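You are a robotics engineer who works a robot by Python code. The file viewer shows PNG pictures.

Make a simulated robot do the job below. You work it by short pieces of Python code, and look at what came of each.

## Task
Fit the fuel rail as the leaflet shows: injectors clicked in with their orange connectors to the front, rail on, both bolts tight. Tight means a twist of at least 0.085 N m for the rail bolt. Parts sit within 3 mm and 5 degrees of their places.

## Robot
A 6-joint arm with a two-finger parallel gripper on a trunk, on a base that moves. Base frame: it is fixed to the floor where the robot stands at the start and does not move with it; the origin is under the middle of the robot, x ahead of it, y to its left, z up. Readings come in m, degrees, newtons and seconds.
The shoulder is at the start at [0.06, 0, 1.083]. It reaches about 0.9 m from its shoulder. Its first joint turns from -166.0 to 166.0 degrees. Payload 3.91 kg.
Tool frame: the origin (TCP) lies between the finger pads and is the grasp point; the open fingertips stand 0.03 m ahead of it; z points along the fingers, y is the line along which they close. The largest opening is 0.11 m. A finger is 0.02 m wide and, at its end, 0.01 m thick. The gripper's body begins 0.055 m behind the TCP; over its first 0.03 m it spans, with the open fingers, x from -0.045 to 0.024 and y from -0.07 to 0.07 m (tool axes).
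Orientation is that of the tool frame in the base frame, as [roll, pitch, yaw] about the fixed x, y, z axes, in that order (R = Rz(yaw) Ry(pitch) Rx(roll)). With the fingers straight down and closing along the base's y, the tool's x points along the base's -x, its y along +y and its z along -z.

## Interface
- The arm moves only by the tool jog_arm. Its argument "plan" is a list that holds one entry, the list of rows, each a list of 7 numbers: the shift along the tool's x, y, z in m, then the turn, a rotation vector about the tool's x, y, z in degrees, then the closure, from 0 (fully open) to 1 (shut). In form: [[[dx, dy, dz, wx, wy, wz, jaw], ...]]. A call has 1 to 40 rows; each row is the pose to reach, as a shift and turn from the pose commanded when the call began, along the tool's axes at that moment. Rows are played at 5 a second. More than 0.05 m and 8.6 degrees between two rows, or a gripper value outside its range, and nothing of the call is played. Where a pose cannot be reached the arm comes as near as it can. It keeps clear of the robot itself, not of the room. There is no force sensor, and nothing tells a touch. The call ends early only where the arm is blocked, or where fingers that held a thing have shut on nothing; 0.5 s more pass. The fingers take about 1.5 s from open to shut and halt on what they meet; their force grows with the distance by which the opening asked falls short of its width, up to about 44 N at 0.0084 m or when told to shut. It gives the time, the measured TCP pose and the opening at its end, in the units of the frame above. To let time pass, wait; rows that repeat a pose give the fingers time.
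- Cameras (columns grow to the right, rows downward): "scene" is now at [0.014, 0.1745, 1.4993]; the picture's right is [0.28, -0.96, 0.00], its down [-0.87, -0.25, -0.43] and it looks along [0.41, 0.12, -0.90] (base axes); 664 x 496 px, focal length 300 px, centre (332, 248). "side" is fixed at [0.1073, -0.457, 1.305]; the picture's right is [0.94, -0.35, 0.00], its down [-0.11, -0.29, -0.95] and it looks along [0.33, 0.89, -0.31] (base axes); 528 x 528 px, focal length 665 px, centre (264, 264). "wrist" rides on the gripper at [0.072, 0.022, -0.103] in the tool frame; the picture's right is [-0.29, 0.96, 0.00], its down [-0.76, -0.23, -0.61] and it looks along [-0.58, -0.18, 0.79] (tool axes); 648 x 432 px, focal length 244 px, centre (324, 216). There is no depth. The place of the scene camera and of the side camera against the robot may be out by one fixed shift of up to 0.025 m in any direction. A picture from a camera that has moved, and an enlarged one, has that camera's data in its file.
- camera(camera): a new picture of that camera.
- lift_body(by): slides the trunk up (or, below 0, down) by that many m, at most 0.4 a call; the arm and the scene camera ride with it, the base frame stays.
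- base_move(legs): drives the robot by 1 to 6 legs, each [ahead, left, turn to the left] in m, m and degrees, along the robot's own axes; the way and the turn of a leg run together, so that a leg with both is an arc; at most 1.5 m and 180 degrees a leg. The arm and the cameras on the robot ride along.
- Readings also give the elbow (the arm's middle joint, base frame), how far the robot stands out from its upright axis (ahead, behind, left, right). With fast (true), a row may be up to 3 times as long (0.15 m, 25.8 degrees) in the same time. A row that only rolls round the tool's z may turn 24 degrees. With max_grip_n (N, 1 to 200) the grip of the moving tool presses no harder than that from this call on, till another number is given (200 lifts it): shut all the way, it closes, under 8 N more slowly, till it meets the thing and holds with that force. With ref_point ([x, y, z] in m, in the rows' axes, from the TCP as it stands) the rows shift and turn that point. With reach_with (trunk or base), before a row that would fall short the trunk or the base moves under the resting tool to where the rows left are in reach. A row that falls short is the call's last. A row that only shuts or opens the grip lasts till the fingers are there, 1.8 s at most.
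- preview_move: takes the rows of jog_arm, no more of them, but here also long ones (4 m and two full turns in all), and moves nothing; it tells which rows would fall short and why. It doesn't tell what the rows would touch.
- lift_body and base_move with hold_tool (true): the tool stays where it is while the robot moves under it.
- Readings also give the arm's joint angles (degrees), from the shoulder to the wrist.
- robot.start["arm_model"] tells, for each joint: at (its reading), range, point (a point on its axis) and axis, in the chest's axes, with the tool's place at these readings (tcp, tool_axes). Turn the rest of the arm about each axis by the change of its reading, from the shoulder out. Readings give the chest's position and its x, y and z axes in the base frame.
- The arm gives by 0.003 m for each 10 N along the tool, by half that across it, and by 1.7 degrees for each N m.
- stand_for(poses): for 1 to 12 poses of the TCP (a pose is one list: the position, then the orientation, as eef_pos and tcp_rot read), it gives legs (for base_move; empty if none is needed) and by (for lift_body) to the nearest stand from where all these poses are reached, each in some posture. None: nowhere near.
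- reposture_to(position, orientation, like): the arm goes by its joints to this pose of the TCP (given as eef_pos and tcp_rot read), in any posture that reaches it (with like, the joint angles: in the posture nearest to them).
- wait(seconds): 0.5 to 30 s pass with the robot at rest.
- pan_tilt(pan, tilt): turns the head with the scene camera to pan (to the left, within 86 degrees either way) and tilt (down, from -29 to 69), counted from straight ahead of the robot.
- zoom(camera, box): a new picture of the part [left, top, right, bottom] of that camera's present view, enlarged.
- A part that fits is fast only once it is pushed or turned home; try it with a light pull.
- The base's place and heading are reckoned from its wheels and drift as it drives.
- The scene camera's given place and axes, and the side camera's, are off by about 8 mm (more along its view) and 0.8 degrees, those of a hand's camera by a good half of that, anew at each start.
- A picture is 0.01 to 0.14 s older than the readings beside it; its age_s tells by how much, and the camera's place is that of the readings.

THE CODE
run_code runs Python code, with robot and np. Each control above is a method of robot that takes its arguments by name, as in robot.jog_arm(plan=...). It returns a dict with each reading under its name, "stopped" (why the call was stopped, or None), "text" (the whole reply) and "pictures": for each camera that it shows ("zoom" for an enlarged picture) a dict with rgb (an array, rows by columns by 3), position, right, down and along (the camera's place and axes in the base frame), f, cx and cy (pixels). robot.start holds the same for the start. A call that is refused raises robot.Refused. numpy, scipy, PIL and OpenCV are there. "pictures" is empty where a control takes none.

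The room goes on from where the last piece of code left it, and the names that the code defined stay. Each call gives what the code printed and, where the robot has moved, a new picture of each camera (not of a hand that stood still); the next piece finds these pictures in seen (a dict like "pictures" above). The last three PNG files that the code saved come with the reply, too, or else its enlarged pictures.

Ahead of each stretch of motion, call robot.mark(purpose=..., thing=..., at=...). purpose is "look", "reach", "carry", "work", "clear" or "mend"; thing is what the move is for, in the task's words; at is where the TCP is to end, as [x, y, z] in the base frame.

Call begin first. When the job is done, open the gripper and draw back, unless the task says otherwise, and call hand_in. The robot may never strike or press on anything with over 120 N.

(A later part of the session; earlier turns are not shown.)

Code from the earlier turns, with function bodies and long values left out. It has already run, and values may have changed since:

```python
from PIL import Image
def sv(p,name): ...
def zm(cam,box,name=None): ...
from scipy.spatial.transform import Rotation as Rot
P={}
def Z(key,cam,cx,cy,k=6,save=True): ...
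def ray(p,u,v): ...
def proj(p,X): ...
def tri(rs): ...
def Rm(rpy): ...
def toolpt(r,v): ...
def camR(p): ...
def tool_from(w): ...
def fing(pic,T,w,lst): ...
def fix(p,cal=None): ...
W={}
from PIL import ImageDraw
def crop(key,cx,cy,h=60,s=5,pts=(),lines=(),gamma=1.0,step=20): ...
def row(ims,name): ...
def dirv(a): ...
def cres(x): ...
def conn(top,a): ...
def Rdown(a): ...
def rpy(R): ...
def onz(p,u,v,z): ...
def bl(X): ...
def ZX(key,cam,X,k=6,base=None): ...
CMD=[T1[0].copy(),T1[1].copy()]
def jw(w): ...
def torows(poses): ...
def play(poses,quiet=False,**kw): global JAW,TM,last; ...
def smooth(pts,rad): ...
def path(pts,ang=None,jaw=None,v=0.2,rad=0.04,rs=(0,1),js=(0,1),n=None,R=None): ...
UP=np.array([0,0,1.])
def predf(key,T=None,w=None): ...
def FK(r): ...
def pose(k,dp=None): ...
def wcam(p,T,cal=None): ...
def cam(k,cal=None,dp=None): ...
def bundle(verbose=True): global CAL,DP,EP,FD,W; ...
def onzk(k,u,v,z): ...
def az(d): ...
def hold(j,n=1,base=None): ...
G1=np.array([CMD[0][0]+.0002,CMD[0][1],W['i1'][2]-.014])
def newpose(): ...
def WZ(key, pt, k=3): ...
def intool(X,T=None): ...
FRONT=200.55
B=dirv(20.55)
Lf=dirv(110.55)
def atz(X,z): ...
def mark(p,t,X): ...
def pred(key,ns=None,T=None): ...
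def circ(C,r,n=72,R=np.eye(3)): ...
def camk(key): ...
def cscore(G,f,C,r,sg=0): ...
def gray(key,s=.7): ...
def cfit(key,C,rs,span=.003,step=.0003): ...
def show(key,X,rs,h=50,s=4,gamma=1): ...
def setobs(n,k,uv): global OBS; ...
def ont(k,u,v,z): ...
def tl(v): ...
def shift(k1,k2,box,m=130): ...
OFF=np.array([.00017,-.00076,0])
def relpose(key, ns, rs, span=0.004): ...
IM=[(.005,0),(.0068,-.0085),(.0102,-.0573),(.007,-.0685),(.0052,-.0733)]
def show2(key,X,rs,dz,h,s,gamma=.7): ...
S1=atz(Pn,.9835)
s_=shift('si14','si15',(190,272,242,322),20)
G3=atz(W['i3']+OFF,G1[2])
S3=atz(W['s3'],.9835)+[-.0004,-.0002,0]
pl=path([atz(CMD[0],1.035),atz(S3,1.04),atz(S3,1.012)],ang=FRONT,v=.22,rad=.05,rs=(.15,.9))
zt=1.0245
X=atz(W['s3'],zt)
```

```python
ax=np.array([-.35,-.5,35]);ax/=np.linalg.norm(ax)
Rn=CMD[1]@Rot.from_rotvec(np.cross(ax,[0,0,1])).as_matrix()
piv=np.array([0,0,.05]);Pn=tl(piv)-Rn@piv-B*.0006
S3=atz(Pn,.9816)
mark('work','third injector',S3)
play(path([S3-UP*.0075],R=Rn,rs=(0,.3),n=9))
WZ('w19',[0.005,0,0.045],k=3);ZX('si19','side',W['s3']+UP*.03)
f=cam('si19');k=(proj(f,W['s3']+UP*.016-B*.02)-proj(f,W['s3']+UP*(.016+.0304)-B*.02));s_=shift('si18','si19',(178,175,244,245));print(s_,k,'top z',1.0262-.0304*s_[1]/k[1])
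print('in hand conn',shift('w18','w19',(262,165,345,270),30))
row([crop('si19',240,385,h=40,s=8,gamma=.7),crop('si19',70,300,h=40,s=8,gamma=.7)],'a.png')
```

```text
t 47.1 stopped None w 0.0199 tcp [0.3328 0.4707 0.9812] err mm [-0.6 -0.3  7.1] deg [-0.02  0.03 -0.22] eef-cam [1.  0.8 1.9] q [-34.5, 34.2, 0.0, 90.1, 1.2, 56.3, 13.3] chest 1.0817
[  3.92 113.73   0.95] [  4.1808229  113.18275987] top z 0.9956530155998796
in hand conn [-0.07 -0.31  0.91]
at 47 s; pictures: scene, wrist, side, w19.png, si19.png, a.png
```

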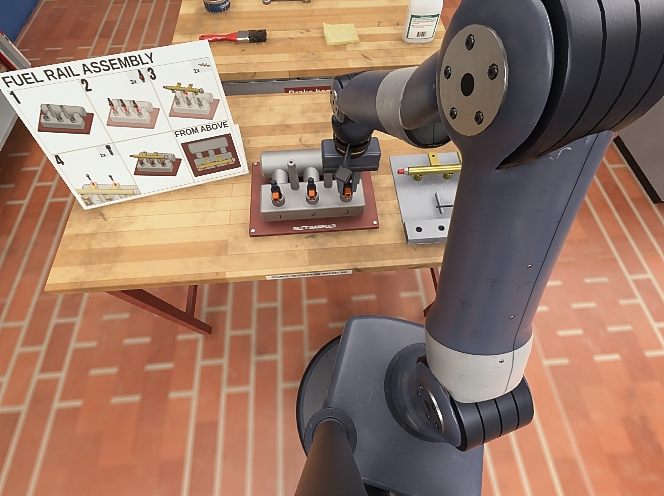

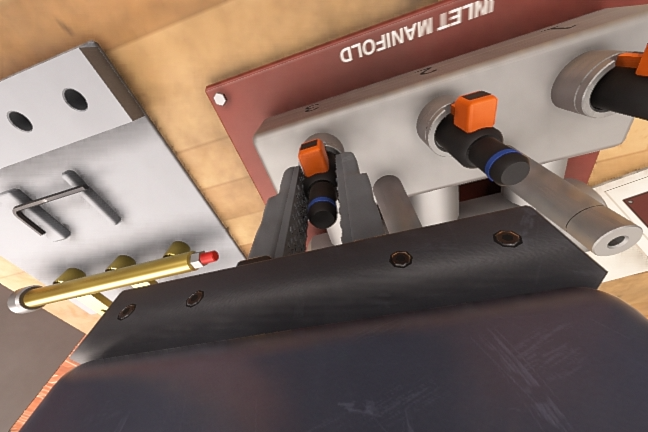

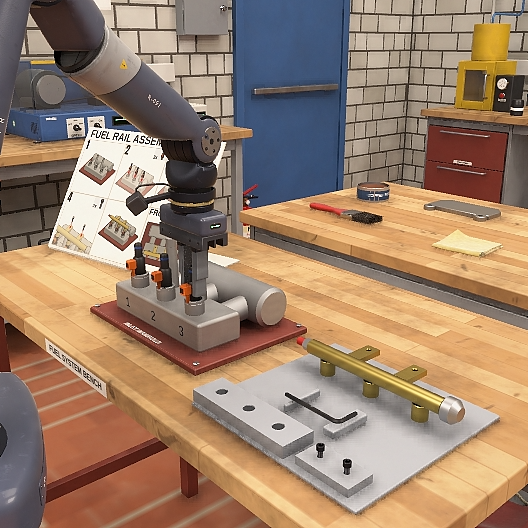

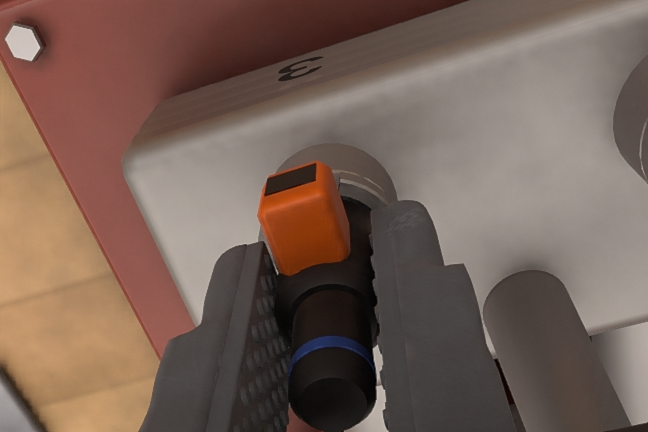

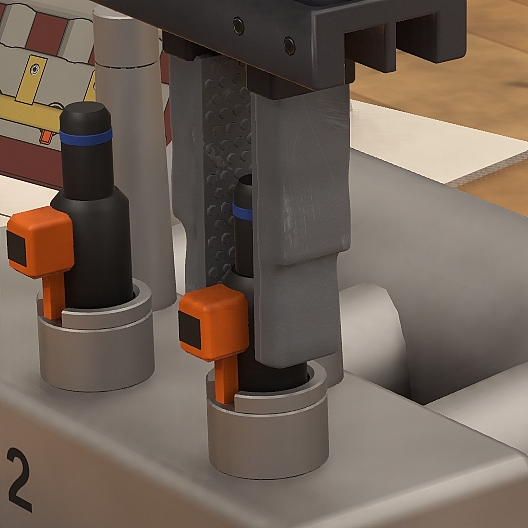

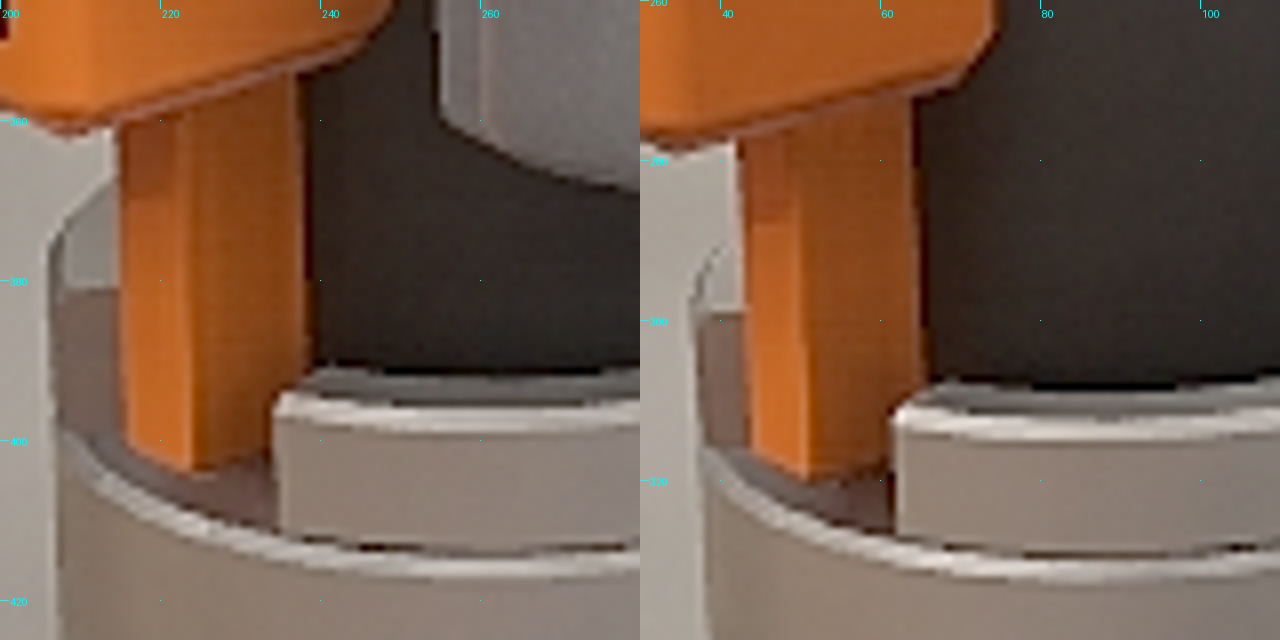

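```python
mark('work','third injector',atz(S3,.9822))
play(path([atz(S3,.9822)],n=3))
ZX('si20','side',W['s3']+UP*.03);s_=shift('si19','si20',(183,292,245,355),20);print('pull',s_)
if abs(s_[1])<.5:
    mark('clear','third injector',atz(S3,.9806))
    play([(atz(S3,.9806),CMD[1].copy(),1.0),(atz(S3,.9806),CMD[1].copy(),jw(.044))])
    ZX('si21','side',W['s3']+UP*.03);print('released',shift('si19','si21',(183,292,245,355),20))
    WZ('w21',[0.005,0,0.045],k=3);print('in hand conn',shift('w19','w21',(262,165,345,270),30))
RC=(W['h1']+W['h2'])/2-B*.04
ZX('si_r1','side',RC+Lf*.07);ZX('si_r2','side',RC-Lf*.06);ZX('sc_r','scene',RC,k=5)
```

```text
t 47.9 stopped None w 0.0199 tcp [0.3327 0.4708 0.9813] err mm [-0.6 -0.2 -0.9] deg [ 0.04  0.07 -0.22] eef-cam [1.2 0.8 1.8] q [-34.6, 33.9, 0.0, 90.2, 1.1, 56.4, 13.4] chest 1.0833
pull [ 0.03 -0.07  0.99]
t 48.8 stopped None w 0.0436 tcp [0.3335 0.4716 0.9796] err mm [ 0.1  0.5 -1. ] deg [-0.02  0.13 -0.17] eef-cam [ 0.4  1.2 -1.1] q [-34.7, 34.3, 0.0, 90.1, 1.1, 56.1, 13.5] chest 1.0835
released [-0.01  0.04  0.96]
in hand conn [-7.78  2.24  0.89]
at 49 s; pictures: scene, wrist, side, si_r1.png, si_r2.png, sc_r.png
```

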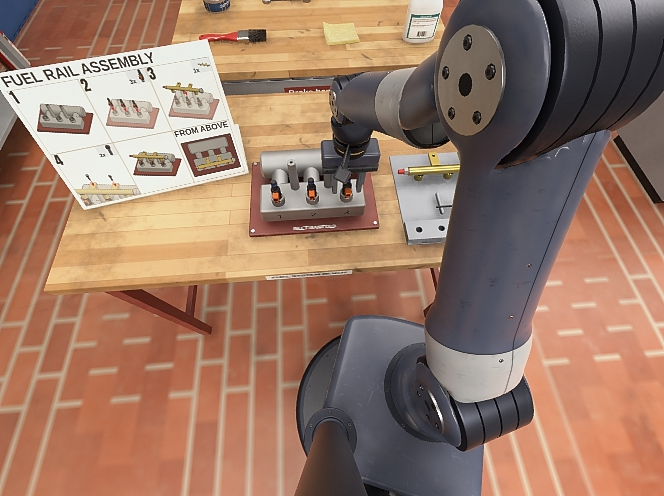

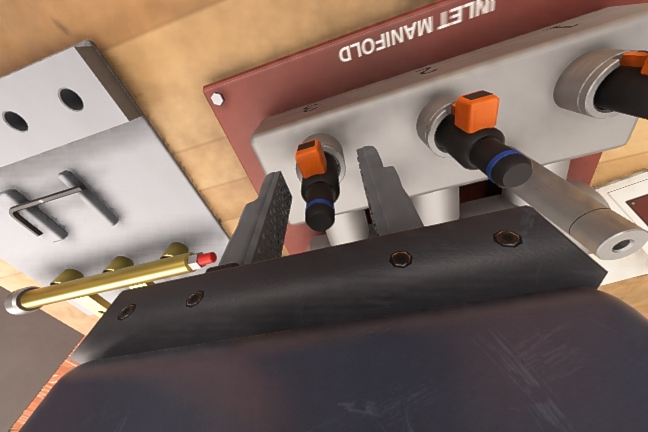

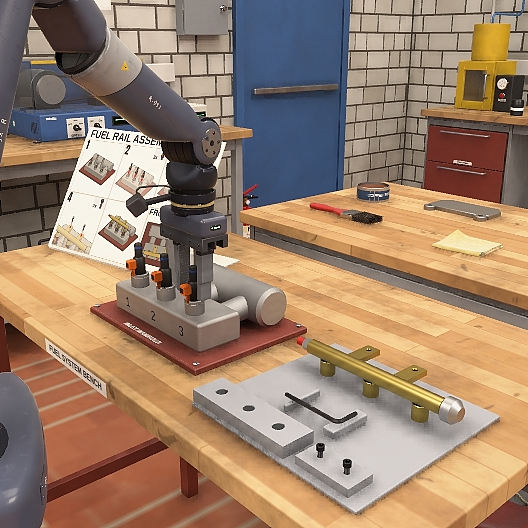

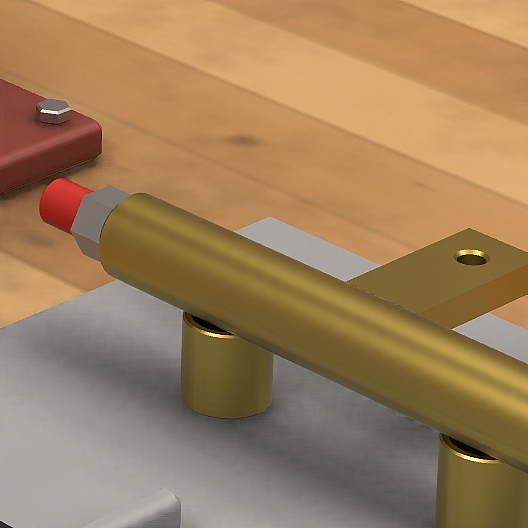

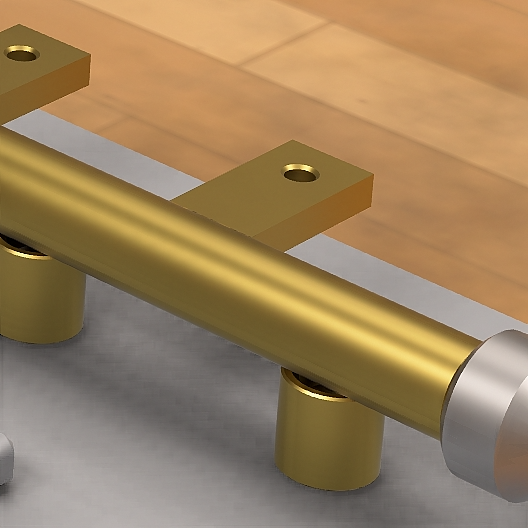

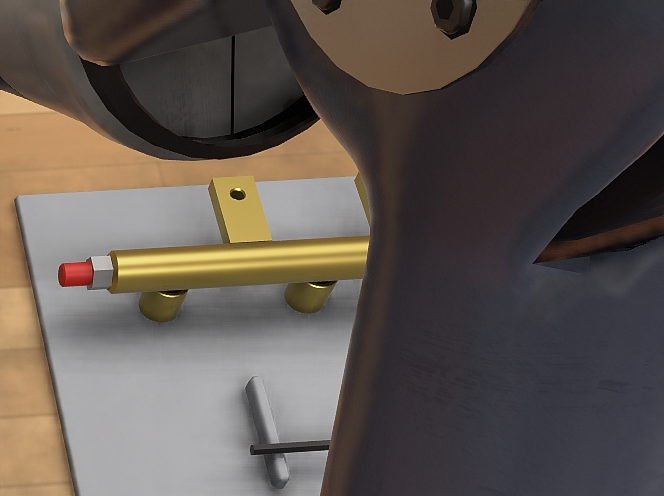

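```python
for k in('si_r1','si_r2','sc_r'): pred(k,['h1','h2'])
RC=(W['h1']+W['h2'])/2-B*.04
f=cam('si_r2');G=gray('si_r2');f1=cam('si_r1');Gg=gray('si_r1')
best=max(((cscore(G,f,RC-Lf*.08+B*b+UP*z,r)+cscore(Gg,f1,RC+Lf*.08+B*b+UP*z,r),b,z,r) for b in np.arange(-.001,.0011,.0005) for z in np.arange(-.046,-.034,.0004) for r in np.arange(.0094,.011,.0002)));print(best)
def railm(C,R=None,zt=-.004,zb=-.0384,zc=-.0185,rc=.01):
    # C: centre of the rail at the height of the tabs' top; R: columns back, left, up
    R=np.array([B,Lf,UP]).T if R is None else R;L=[]
    for l in(-.08,0,.08):
        for z in(zb,zc): L.append(circ(np.array([0,l,z]),rc))
    for l in(-.04,.04):
        L.append(circ(np.array([.04,l,0]),.004))
        for z in(0,-.008): L.append(np.array([[.009,l-.011,z],[.05,l-.011,z],[.05,l+.011,z],[.009,l+.011,z]]))
    for l in(-.115,-.06,0,.06,.11): L.append(circ(np.array([0,l,zt]),.01,R=np.array([[1,0,0],[0,0,1],[0,1,0]]).T))
    return [C+q@R.T for q in L]
def over(key,L,s=2,gamma=1):
    f=camk(key);im=(255*(P[key]['rgb']/255.)**gamma).astype(np.uint8);I=Image.fromarray(im);I=I.resize((int(I.width*s),int(I.height*s)),Image.BICUBIC);d=ImageDraw.Draw(I)
    for l in L:
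        if ((l-f['position'])@f['along']).min()>.01: d.line([tuple(q*s) for q in proj(f,l)],fill=(0,255,0))
    return I
L=railm(RC,zb=best[2],rc=best[3])
row([over('si_r1',L,1.5),over('si_r2',L,1.5)],'a.png');over('w2c',L,1.5).save('b.png')
```

```text
si_r1 {'h1': (472.4, 256.5)}
  fingers {(1, 1): (-658.1, -94.4), (-1, 1): (-596.5, -110.8), (1, -1): (-555.9, -43.7), (-1, -1): (-493.7, -61.3)}
si_r2 {'h1': (22.4, 52.5), 'h2': (299.7, 172.0)}
  fingers {(1, 1): (-1108.1, -298.4), (-1, 1): (-1046.5, -314.8), (1, -1): (-1005.9, -247.7), (-1, -1): (-943.7, -265.3)}
sc_r {'h1': (236.8, 192.9), 'h2': (385.3, 184.5)}
  fingers {(1, 1): (-242.1, 385.5), (-1, 1): (-245.7, 351.1), (1, -1): (-143.8, 380.3), (-1, -1): (-148.6, 346.1)}
(np.float64(3.202647642326213), np.float64(0.0), np.float64(-0.040000000000000036), np.float64(0.010600000000000004))
at 49 s; pictures: a.png, b.png
```

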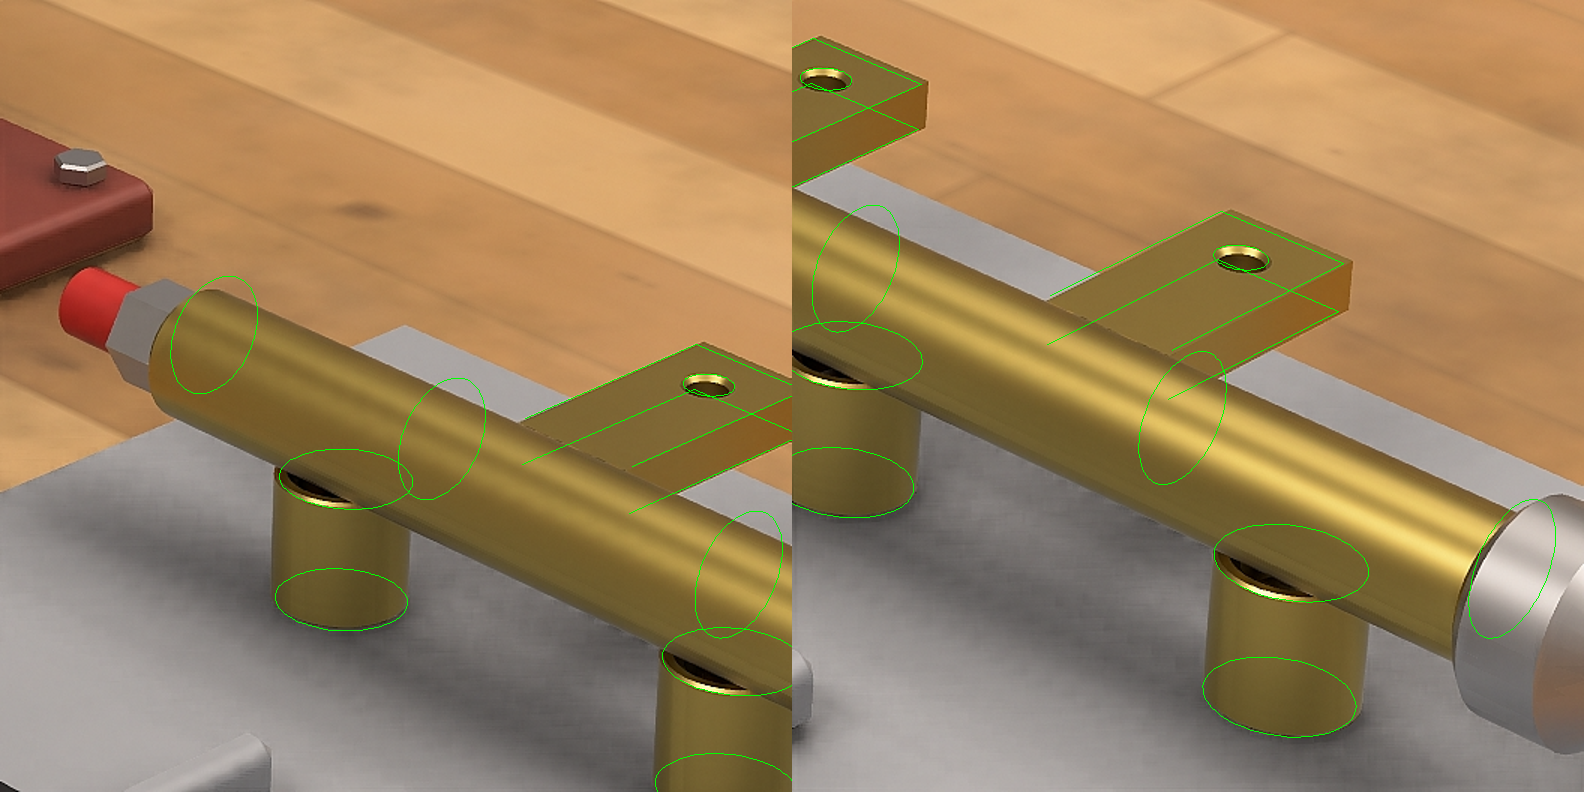

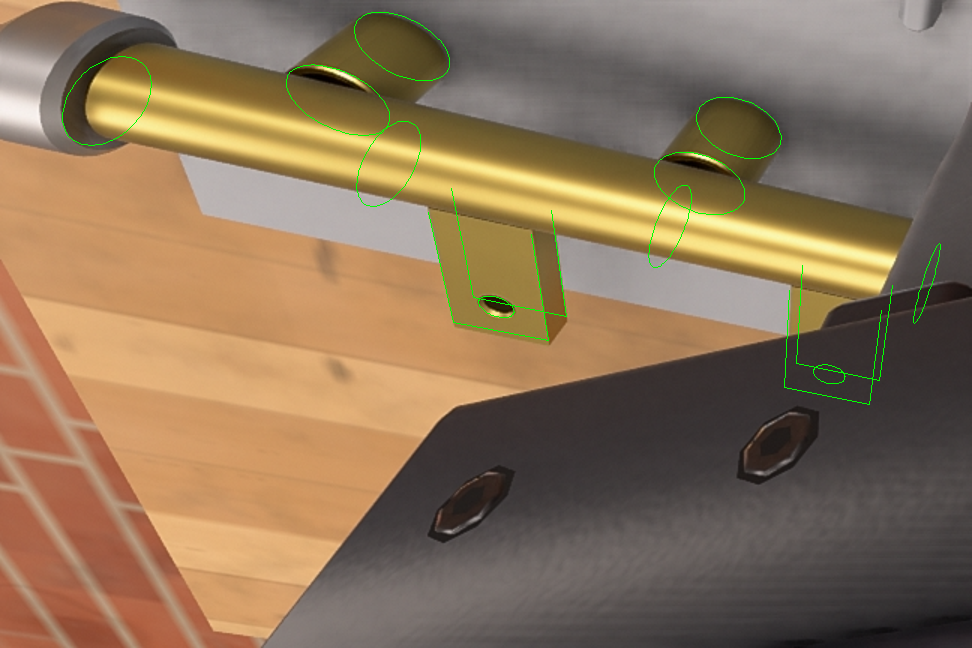

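```python
GRL=RC-UP*.004+[0,-.0005,0]
mark('reach','fuel rail',GRL)
pl=path([atz(CMD[0],1.075),atz(GRL,1.0),GRL],ang=290.5,v=.22,rad=.045,rs=(.25,.85));print(len(pl))
pl+=hold(1,1,pl[-1])
print(robot.preview_move(plan=[torows(pl)])['text'])
play(pl)
def railm(C,R=None):
    R=np.array([B,Lf,UP]).T if R is None else R;L=[]
    for l in(-.0802,0,.0802):
        for z,r_ in((-.04,.0106),(-.0185,.011)): L.append(circ(np.array([0,l,z]),r_))
    for l in(-.0401,.0401):
        L.append(circ(np.array([.04,l,0]),.004))
        for z in(0,-.008): L.append(np.array([[.009,l-.011,z],[.051,l-.011,z],[.051,l+.011,z],[.009,l+.011,z]]))
    return [C+q@R.T for q in L]
WZ('w22',[.03,-.02,.01],k=2.2);ZX('si22a','side',RC+Lf*.07);ZX('si22b','side',RC-Lf*.06);ZX('si22','side',W['s2']+UP*.025,k=5)
L=railm(RC);row([over('si22a',L,1.3),over('si22b',L,1.3)],'a.png');over('w22',L,1.5).save('b.png')
```

```text
28
every row is in reach
t 55.4 stopped None w 0.0217 tcp [0.5145 0.2341 0.9006] err mm [-0.7 -0.6 -0.5] deg [-0.37  0.09  0.04] eef-cam [ 1.   1.1 -0.1] q [-1.6, 54.2, 0.0, 69.9, -0.3, 56.0, -108.5] chest 1.0832
at 55 s; pictures: scene, wrist, side, si22.png, a.png, b.png
```

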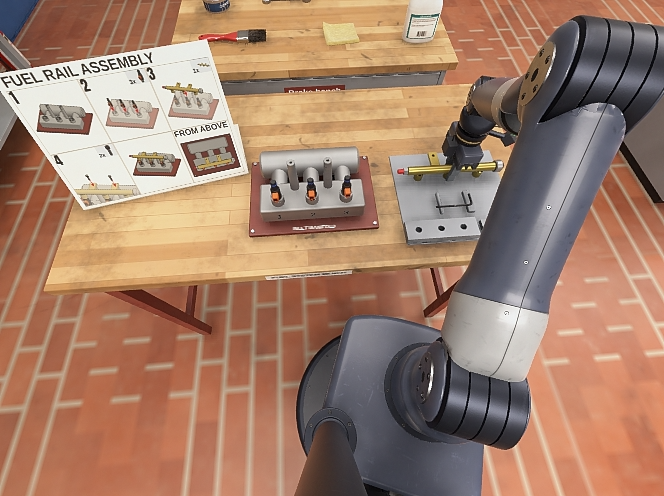

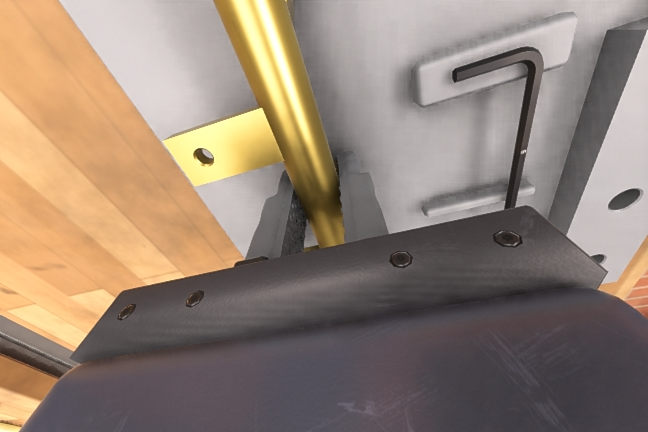

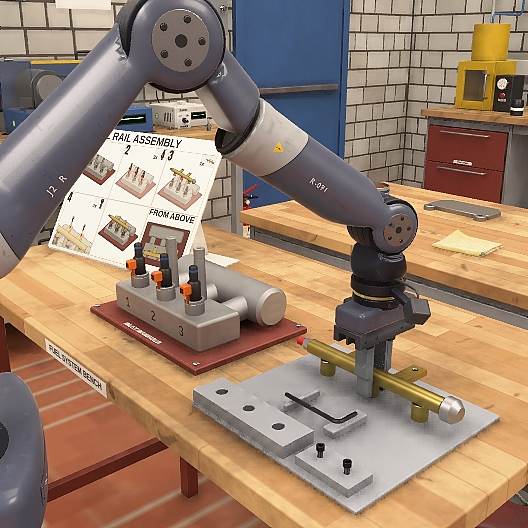

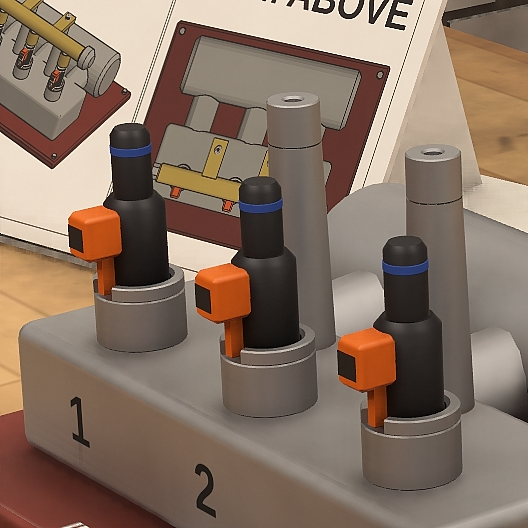

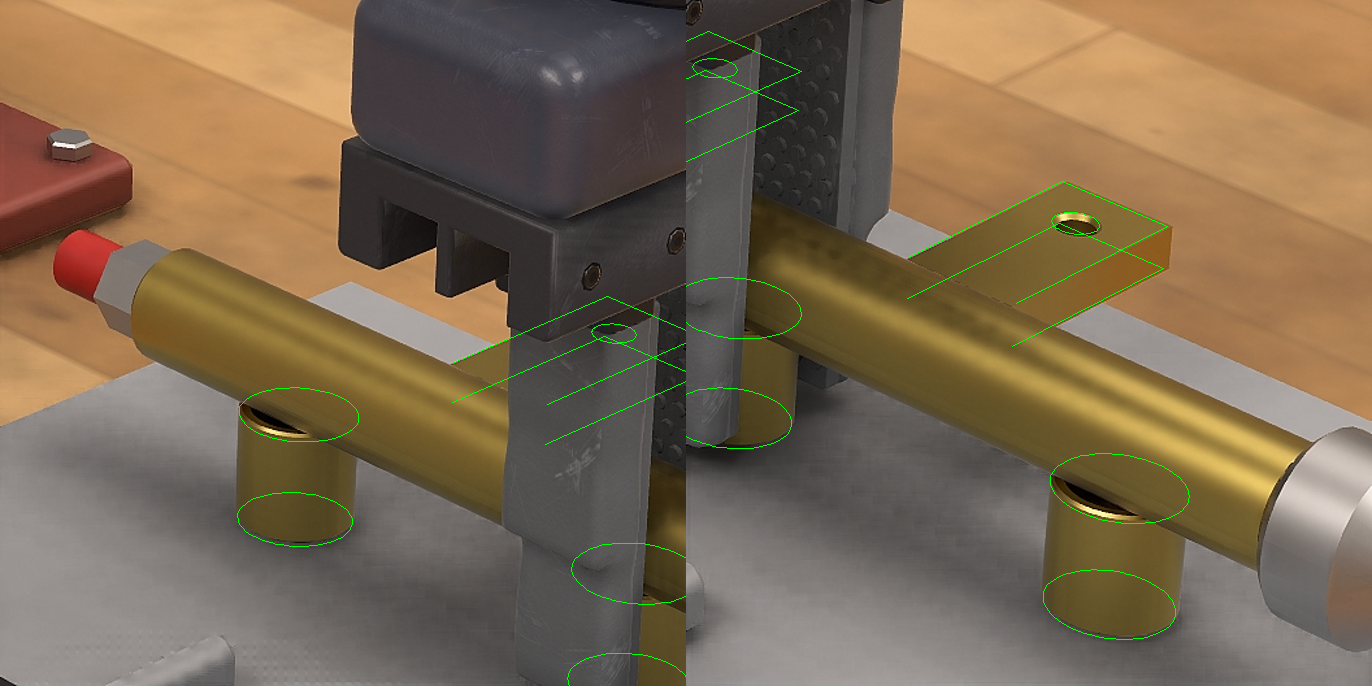

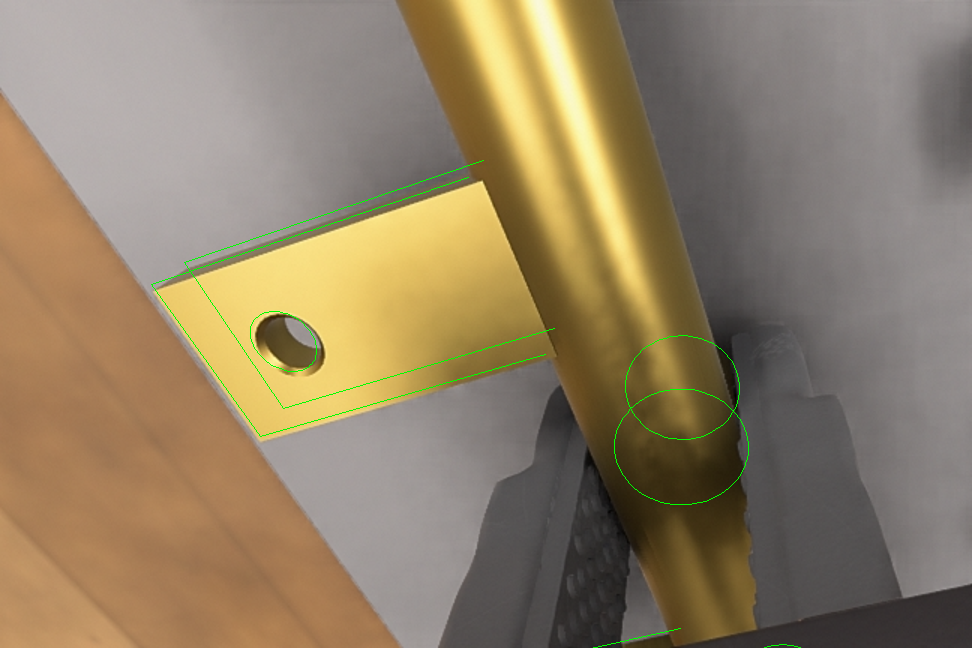

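```python
RT=atz(W['s2'],W['p1'][2]+.008)
SRL=RT-UP*.004-Lf*.0008-B*.0002
mark('carry','fuel rail',SRL)
pl=path([atz(CMD[0],1.075),atz(SRL,1.075),atz(SRL,1.039)],ang=290.55,v=.2,rad=.07);print(len(pl))
for p,_,_ in pl: print(bl(p),end=' ')
print(robot.preview_move(plan=[torows(pl)])['text'])
play(pl)
WZ('w23',[.03,-.02,.01],k=2.2);ZX('si23','side',RT-Lf*.01+B*.008,k=5);ZX('sc23','scene',RT-UP*.01,k=5.5)
print('tab in hand',shift('w22','w23',(95,170,260,300),30))
L=railm(atz(RT,1.043))+[circ(atz(W[n],.9957),.005) for n in('s1','s2','s3')]
over('si23',L,2.2).save('a.png');over('sc23',L,2).save('b.png');over('w23',L+[circ(W['p2'],.009)],1.5).save('c.png')
```

```text
21
[0.5648 0.0389 0.9046] [0.5648 0.0389 0.915 ] [0.5648 0.0389 0.9313] [0.5648 0.0389 0.953 ] [0.5648 0.0389 0.9793] [0.5647 0.0391 1.0095] [0.5631 0.0458 1.042 ] [0.5575 0.0695 1.0672] [0.549  0.1051 1.0749] [0.5401 0.1427 1.075 ] [0.531  0.1807 1.075 ] [0.5221 0.2184 1.075 ] [0.5134 0.255  1.075 ] [0.505  0.2899 1.075 ] [0.4973 0.3224 1.075 ] [0.4903 0.3518 1.0747] [0.4843 0.3773 1.0725] [0.4795 0.3974 1.0664] [0.4778 0.4042 1.053 ] [0.4778 0.4042 1.0426] [0.4778 0.4042 1.039 ] every row is in reach
t 59.9 stopped None w 0.0216 tcp [0.3057 0.5462 1.039 ] err mm [0.1 0.  0. ] deg [-0.36  0.12  0.13] eef-cam [ 0.1  2.1 -1. ] q [-44.7, 32.5, 0.0, 81.0, 0.0, 66.7, -65.5] chest 1.0818
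tab in hand [-0.06  0.07  0.94]
at 60 s; pictures: scene, wrist, side, a.png, b.png, c.png
```

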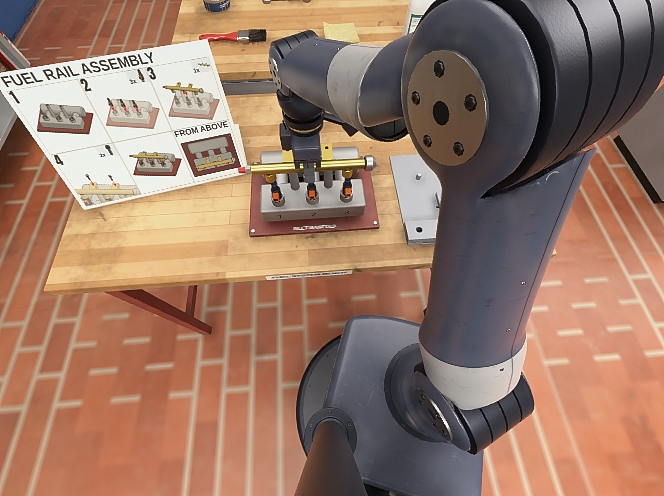

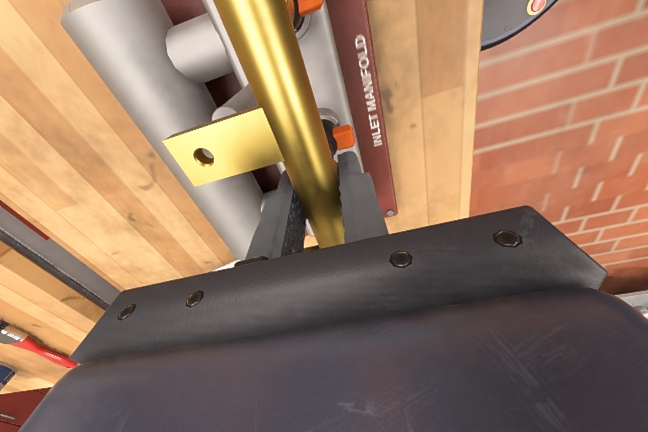

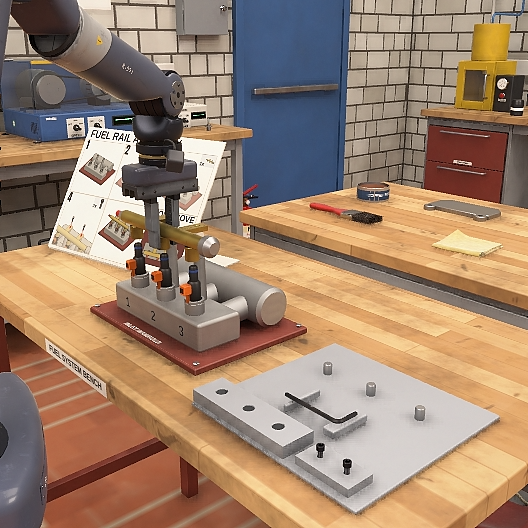

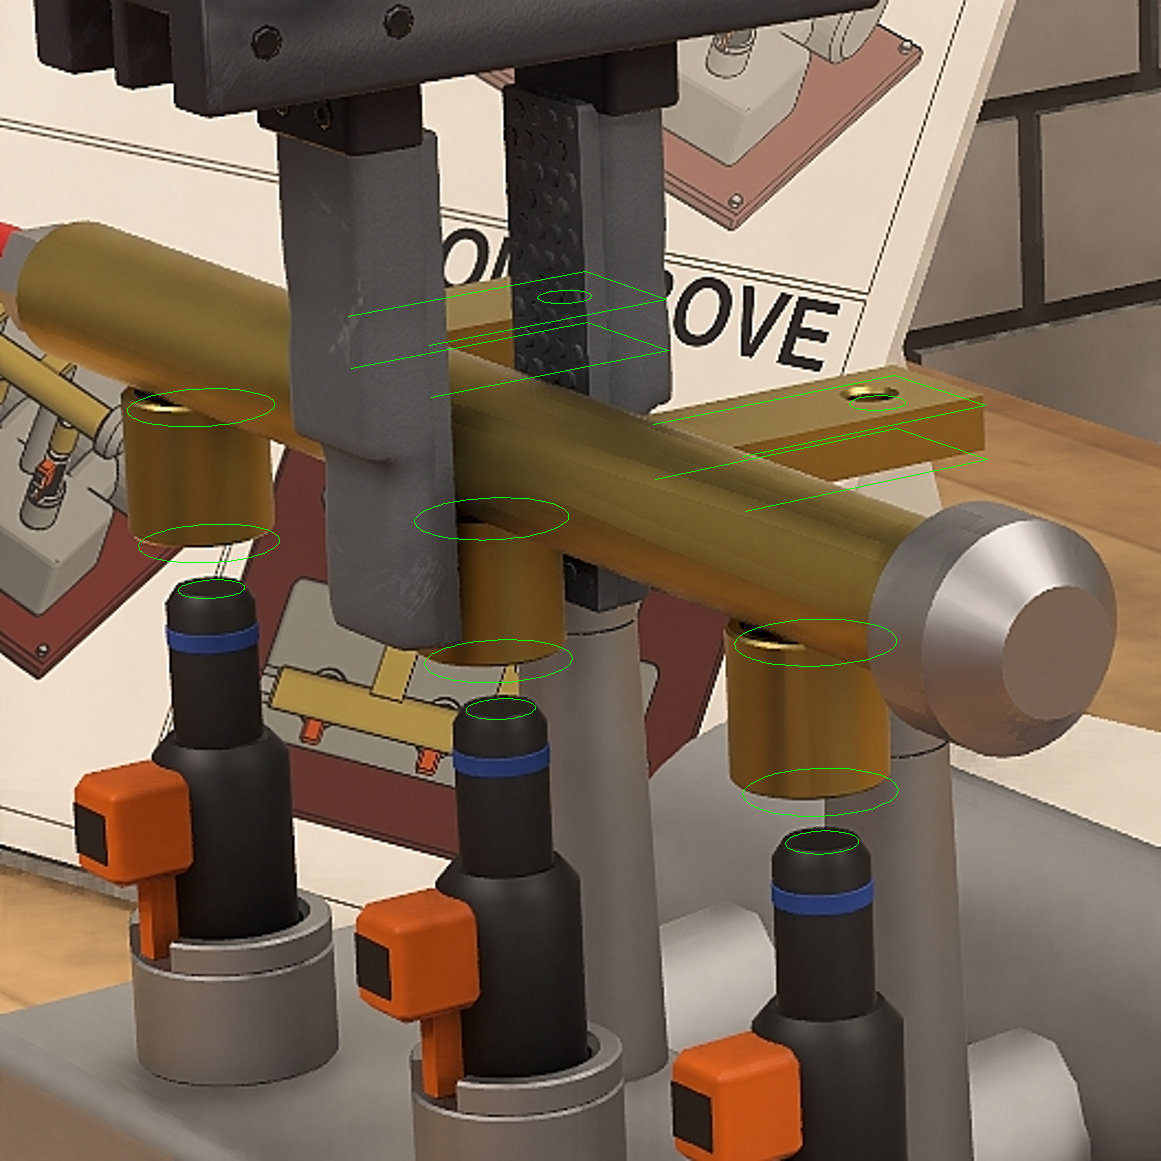

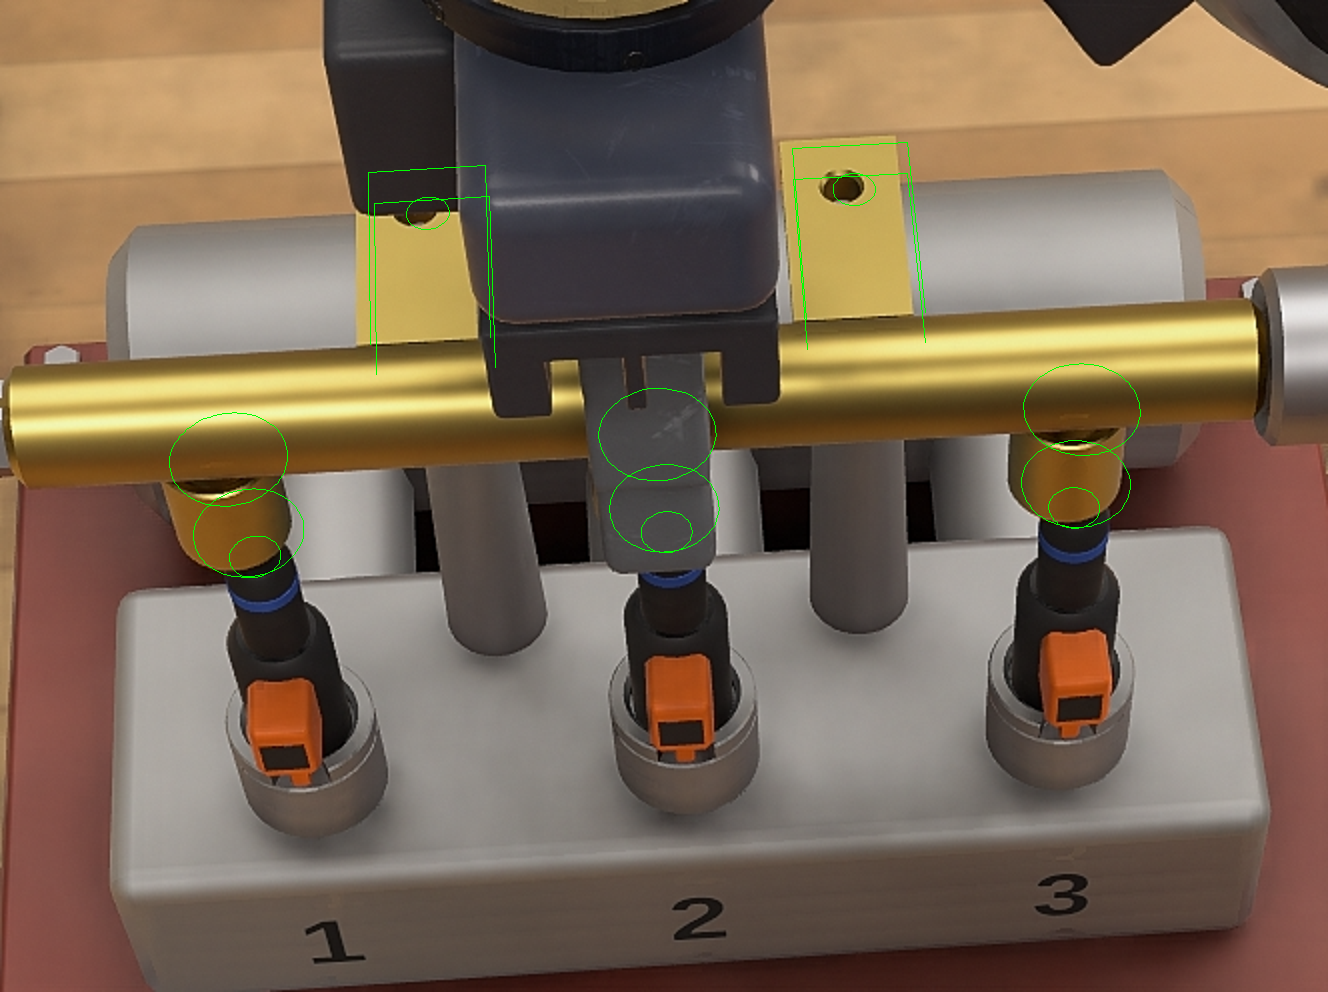

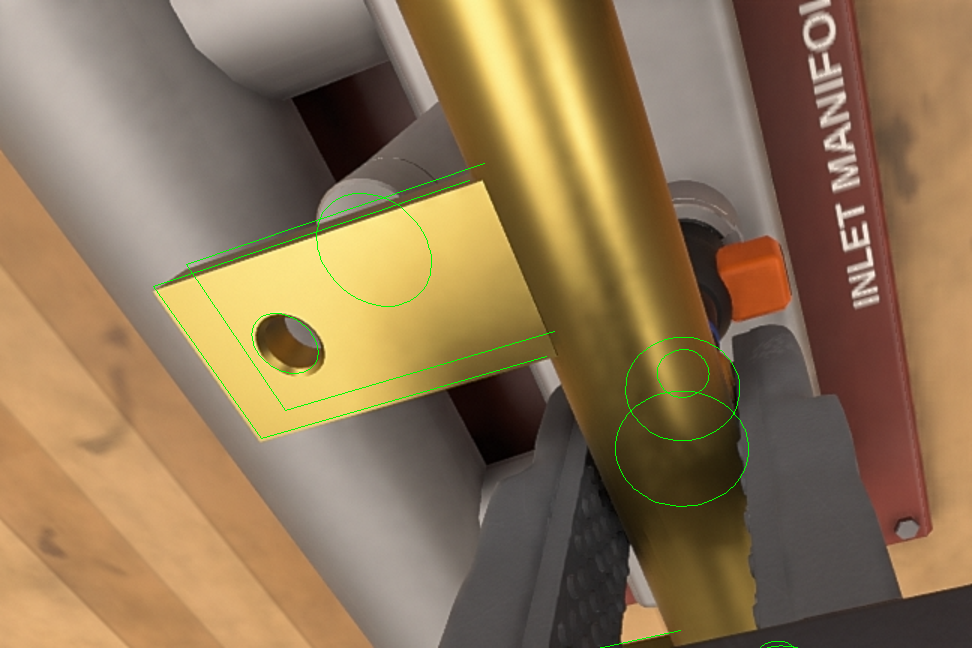

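```python
def edge(key,x,y0,y1,slope=0,m=5):
    im=P[key]['rgb'].astype(float);out=[]
    for y in range(y0,y1):
        xc=int(round(x+slope*(y-(y0+y1)/2)));seg=im[y,xc-m:xc+m+1];g=np.linalg.norm(np.diff(seg,axis=0),axis=1);i=g.argmax();lo,hi=max(i-1,0),min(i+2,len(g))
        out.append(xc-m+1+(np.arange(lo,hi)*g[lo:hi]).sum()/g[lo:hi].sum()-slope*(y+.5-(y0+y1)/2))
    return float(np.median(out))
def axis_u(key,X,v):
    f=camk(key);a=proj(f,X);b=proj(f,X-UP*.02);return a[0]+(b[0]-a[0])*(v-a[1])/(b[1]-a[1])
def cyl(key,X,xl,xr,y0,y1,slope=0):
    l,r_=edge(key,xl,y0,y1,slope),edge(key,xr,y0,y1,slope);return round((l+r_)/2-axis_u(key,X,(y0+y1)/2),2),round(r_-l,1)
X1,X2,X3=[atz(W[n],1.0) for n in('s1','s2','s3')]
print('side cup1',cyl('si23',X1,58,124,225,240,.05),'inj1',cyl('si23',X1,78,119,305,330,.05))
print('side cup3',cyl('si23',X3,331,404,338,352,.03),'inj3',cyl('si23',X3,352,397,420,445,.03))
print('scene cup1',cyl('sc23',X1,86,144,250,258,.3),'inj1',cyl('sc23',X1,115,149,290,298,.28))
print('scene cup3',cyl('sc23',X3,505,561,228,238,-.08),'inj3',cyl('sc23',X3,519,554,268,280,-.08))
for k in('si23','sc23'):
    f=camk(k);print(k,[[(proj(f,X+d*.001)-proj(f,X)).round(2) for d in(B,Lf,UP)] for X in(X1,X3)])
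Hh=atz(W['p2'],1.044)+Lf*.002
rs=[ray(camk(k),*cfit(k,Hh,[(.0042,0)],span=.002)[1]) for k in('si23','sc23')];X,e=tri(rs);print('hole-post',bl(X)-bl(W['p2']),e)
```

```text
side cup1 (np.float64(-2.78), 66.8) inj1 (np.float64(-0.58), 41.3)
side cup3 (np.float64(-4.32), 73.2) inj3 (np.float64(-0.29), 44.8)
scene cup1 (np.float64(-6.46), 60.6) inj1 (np.float64(0.39), 36.4)
scene cup3 (np.float64(-6.26), 57.0) inj3 (np.float64(0.56), 34.5)
si23 [[array([ 2.58, -0.54]), array([-1.55, -0.64]), array([-0.17, -2.85])], [array([ 2.7 , -0.68]), array([-1.93, -0.79]), array([-0.1 , -3.14])]]
sc23 [[array([ 0.02, -2.07]), array([-2.59,  0.15]), array([-0.45, -1.64])], [array([-0.26, -2.03]), array([-2.54,  0.15]), array([ 0.13, -1.66])]]
hole-post [0.0007 0.0024 0.0361] [np.float64(4.513823274659848e-06), np.float64(4.513823274657494e-06)]
at 60 s; pictures: none, as the robot has not moved
```

```python
SRL=atz(CMD[0]-Lf*.0027-B*.0006,1.0109)
mark('work','fuel rail',SRL)
pl=path([atz(SRL,1.0365),SRL-UP*.007],ang=290.67,rs=(0,.1),rad=.002,n=12);play(pl)
WZ('w24',[.03,-.02,.01],k=2.2);ZX('si24','side',RT-Lf*.01+B*.008-UP*.015,k=5);ZX('sc24','scene',RT-UP*.01,k=5.5)
print('tab in hand',shift('w22','w24',(95,170,260,300),30))
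L=railm(RT)
over('si24',L,2.2).save('a.png');over('sc24',L,2).save('b.png');WZ('w24b',[.04,-.04,-.004],k=6)
```

```text
t 62.4 stopped None w 0.0216 tcp [0.3059 0.544  1.0105] err mm [-0.   0.5  6.6] deg [0.17 0.01 0.04] eef-cam [0.4 1.2 0.8] q [-44.4, 34.4, 0.0, 83.5, -0.2, 61.9, -65.8] chest 1.0832
tab in hand [-0.12  0.08  0.75]
at 62 s; pictures: scene, wrist, side, a.png, b.png, w24b.png
```

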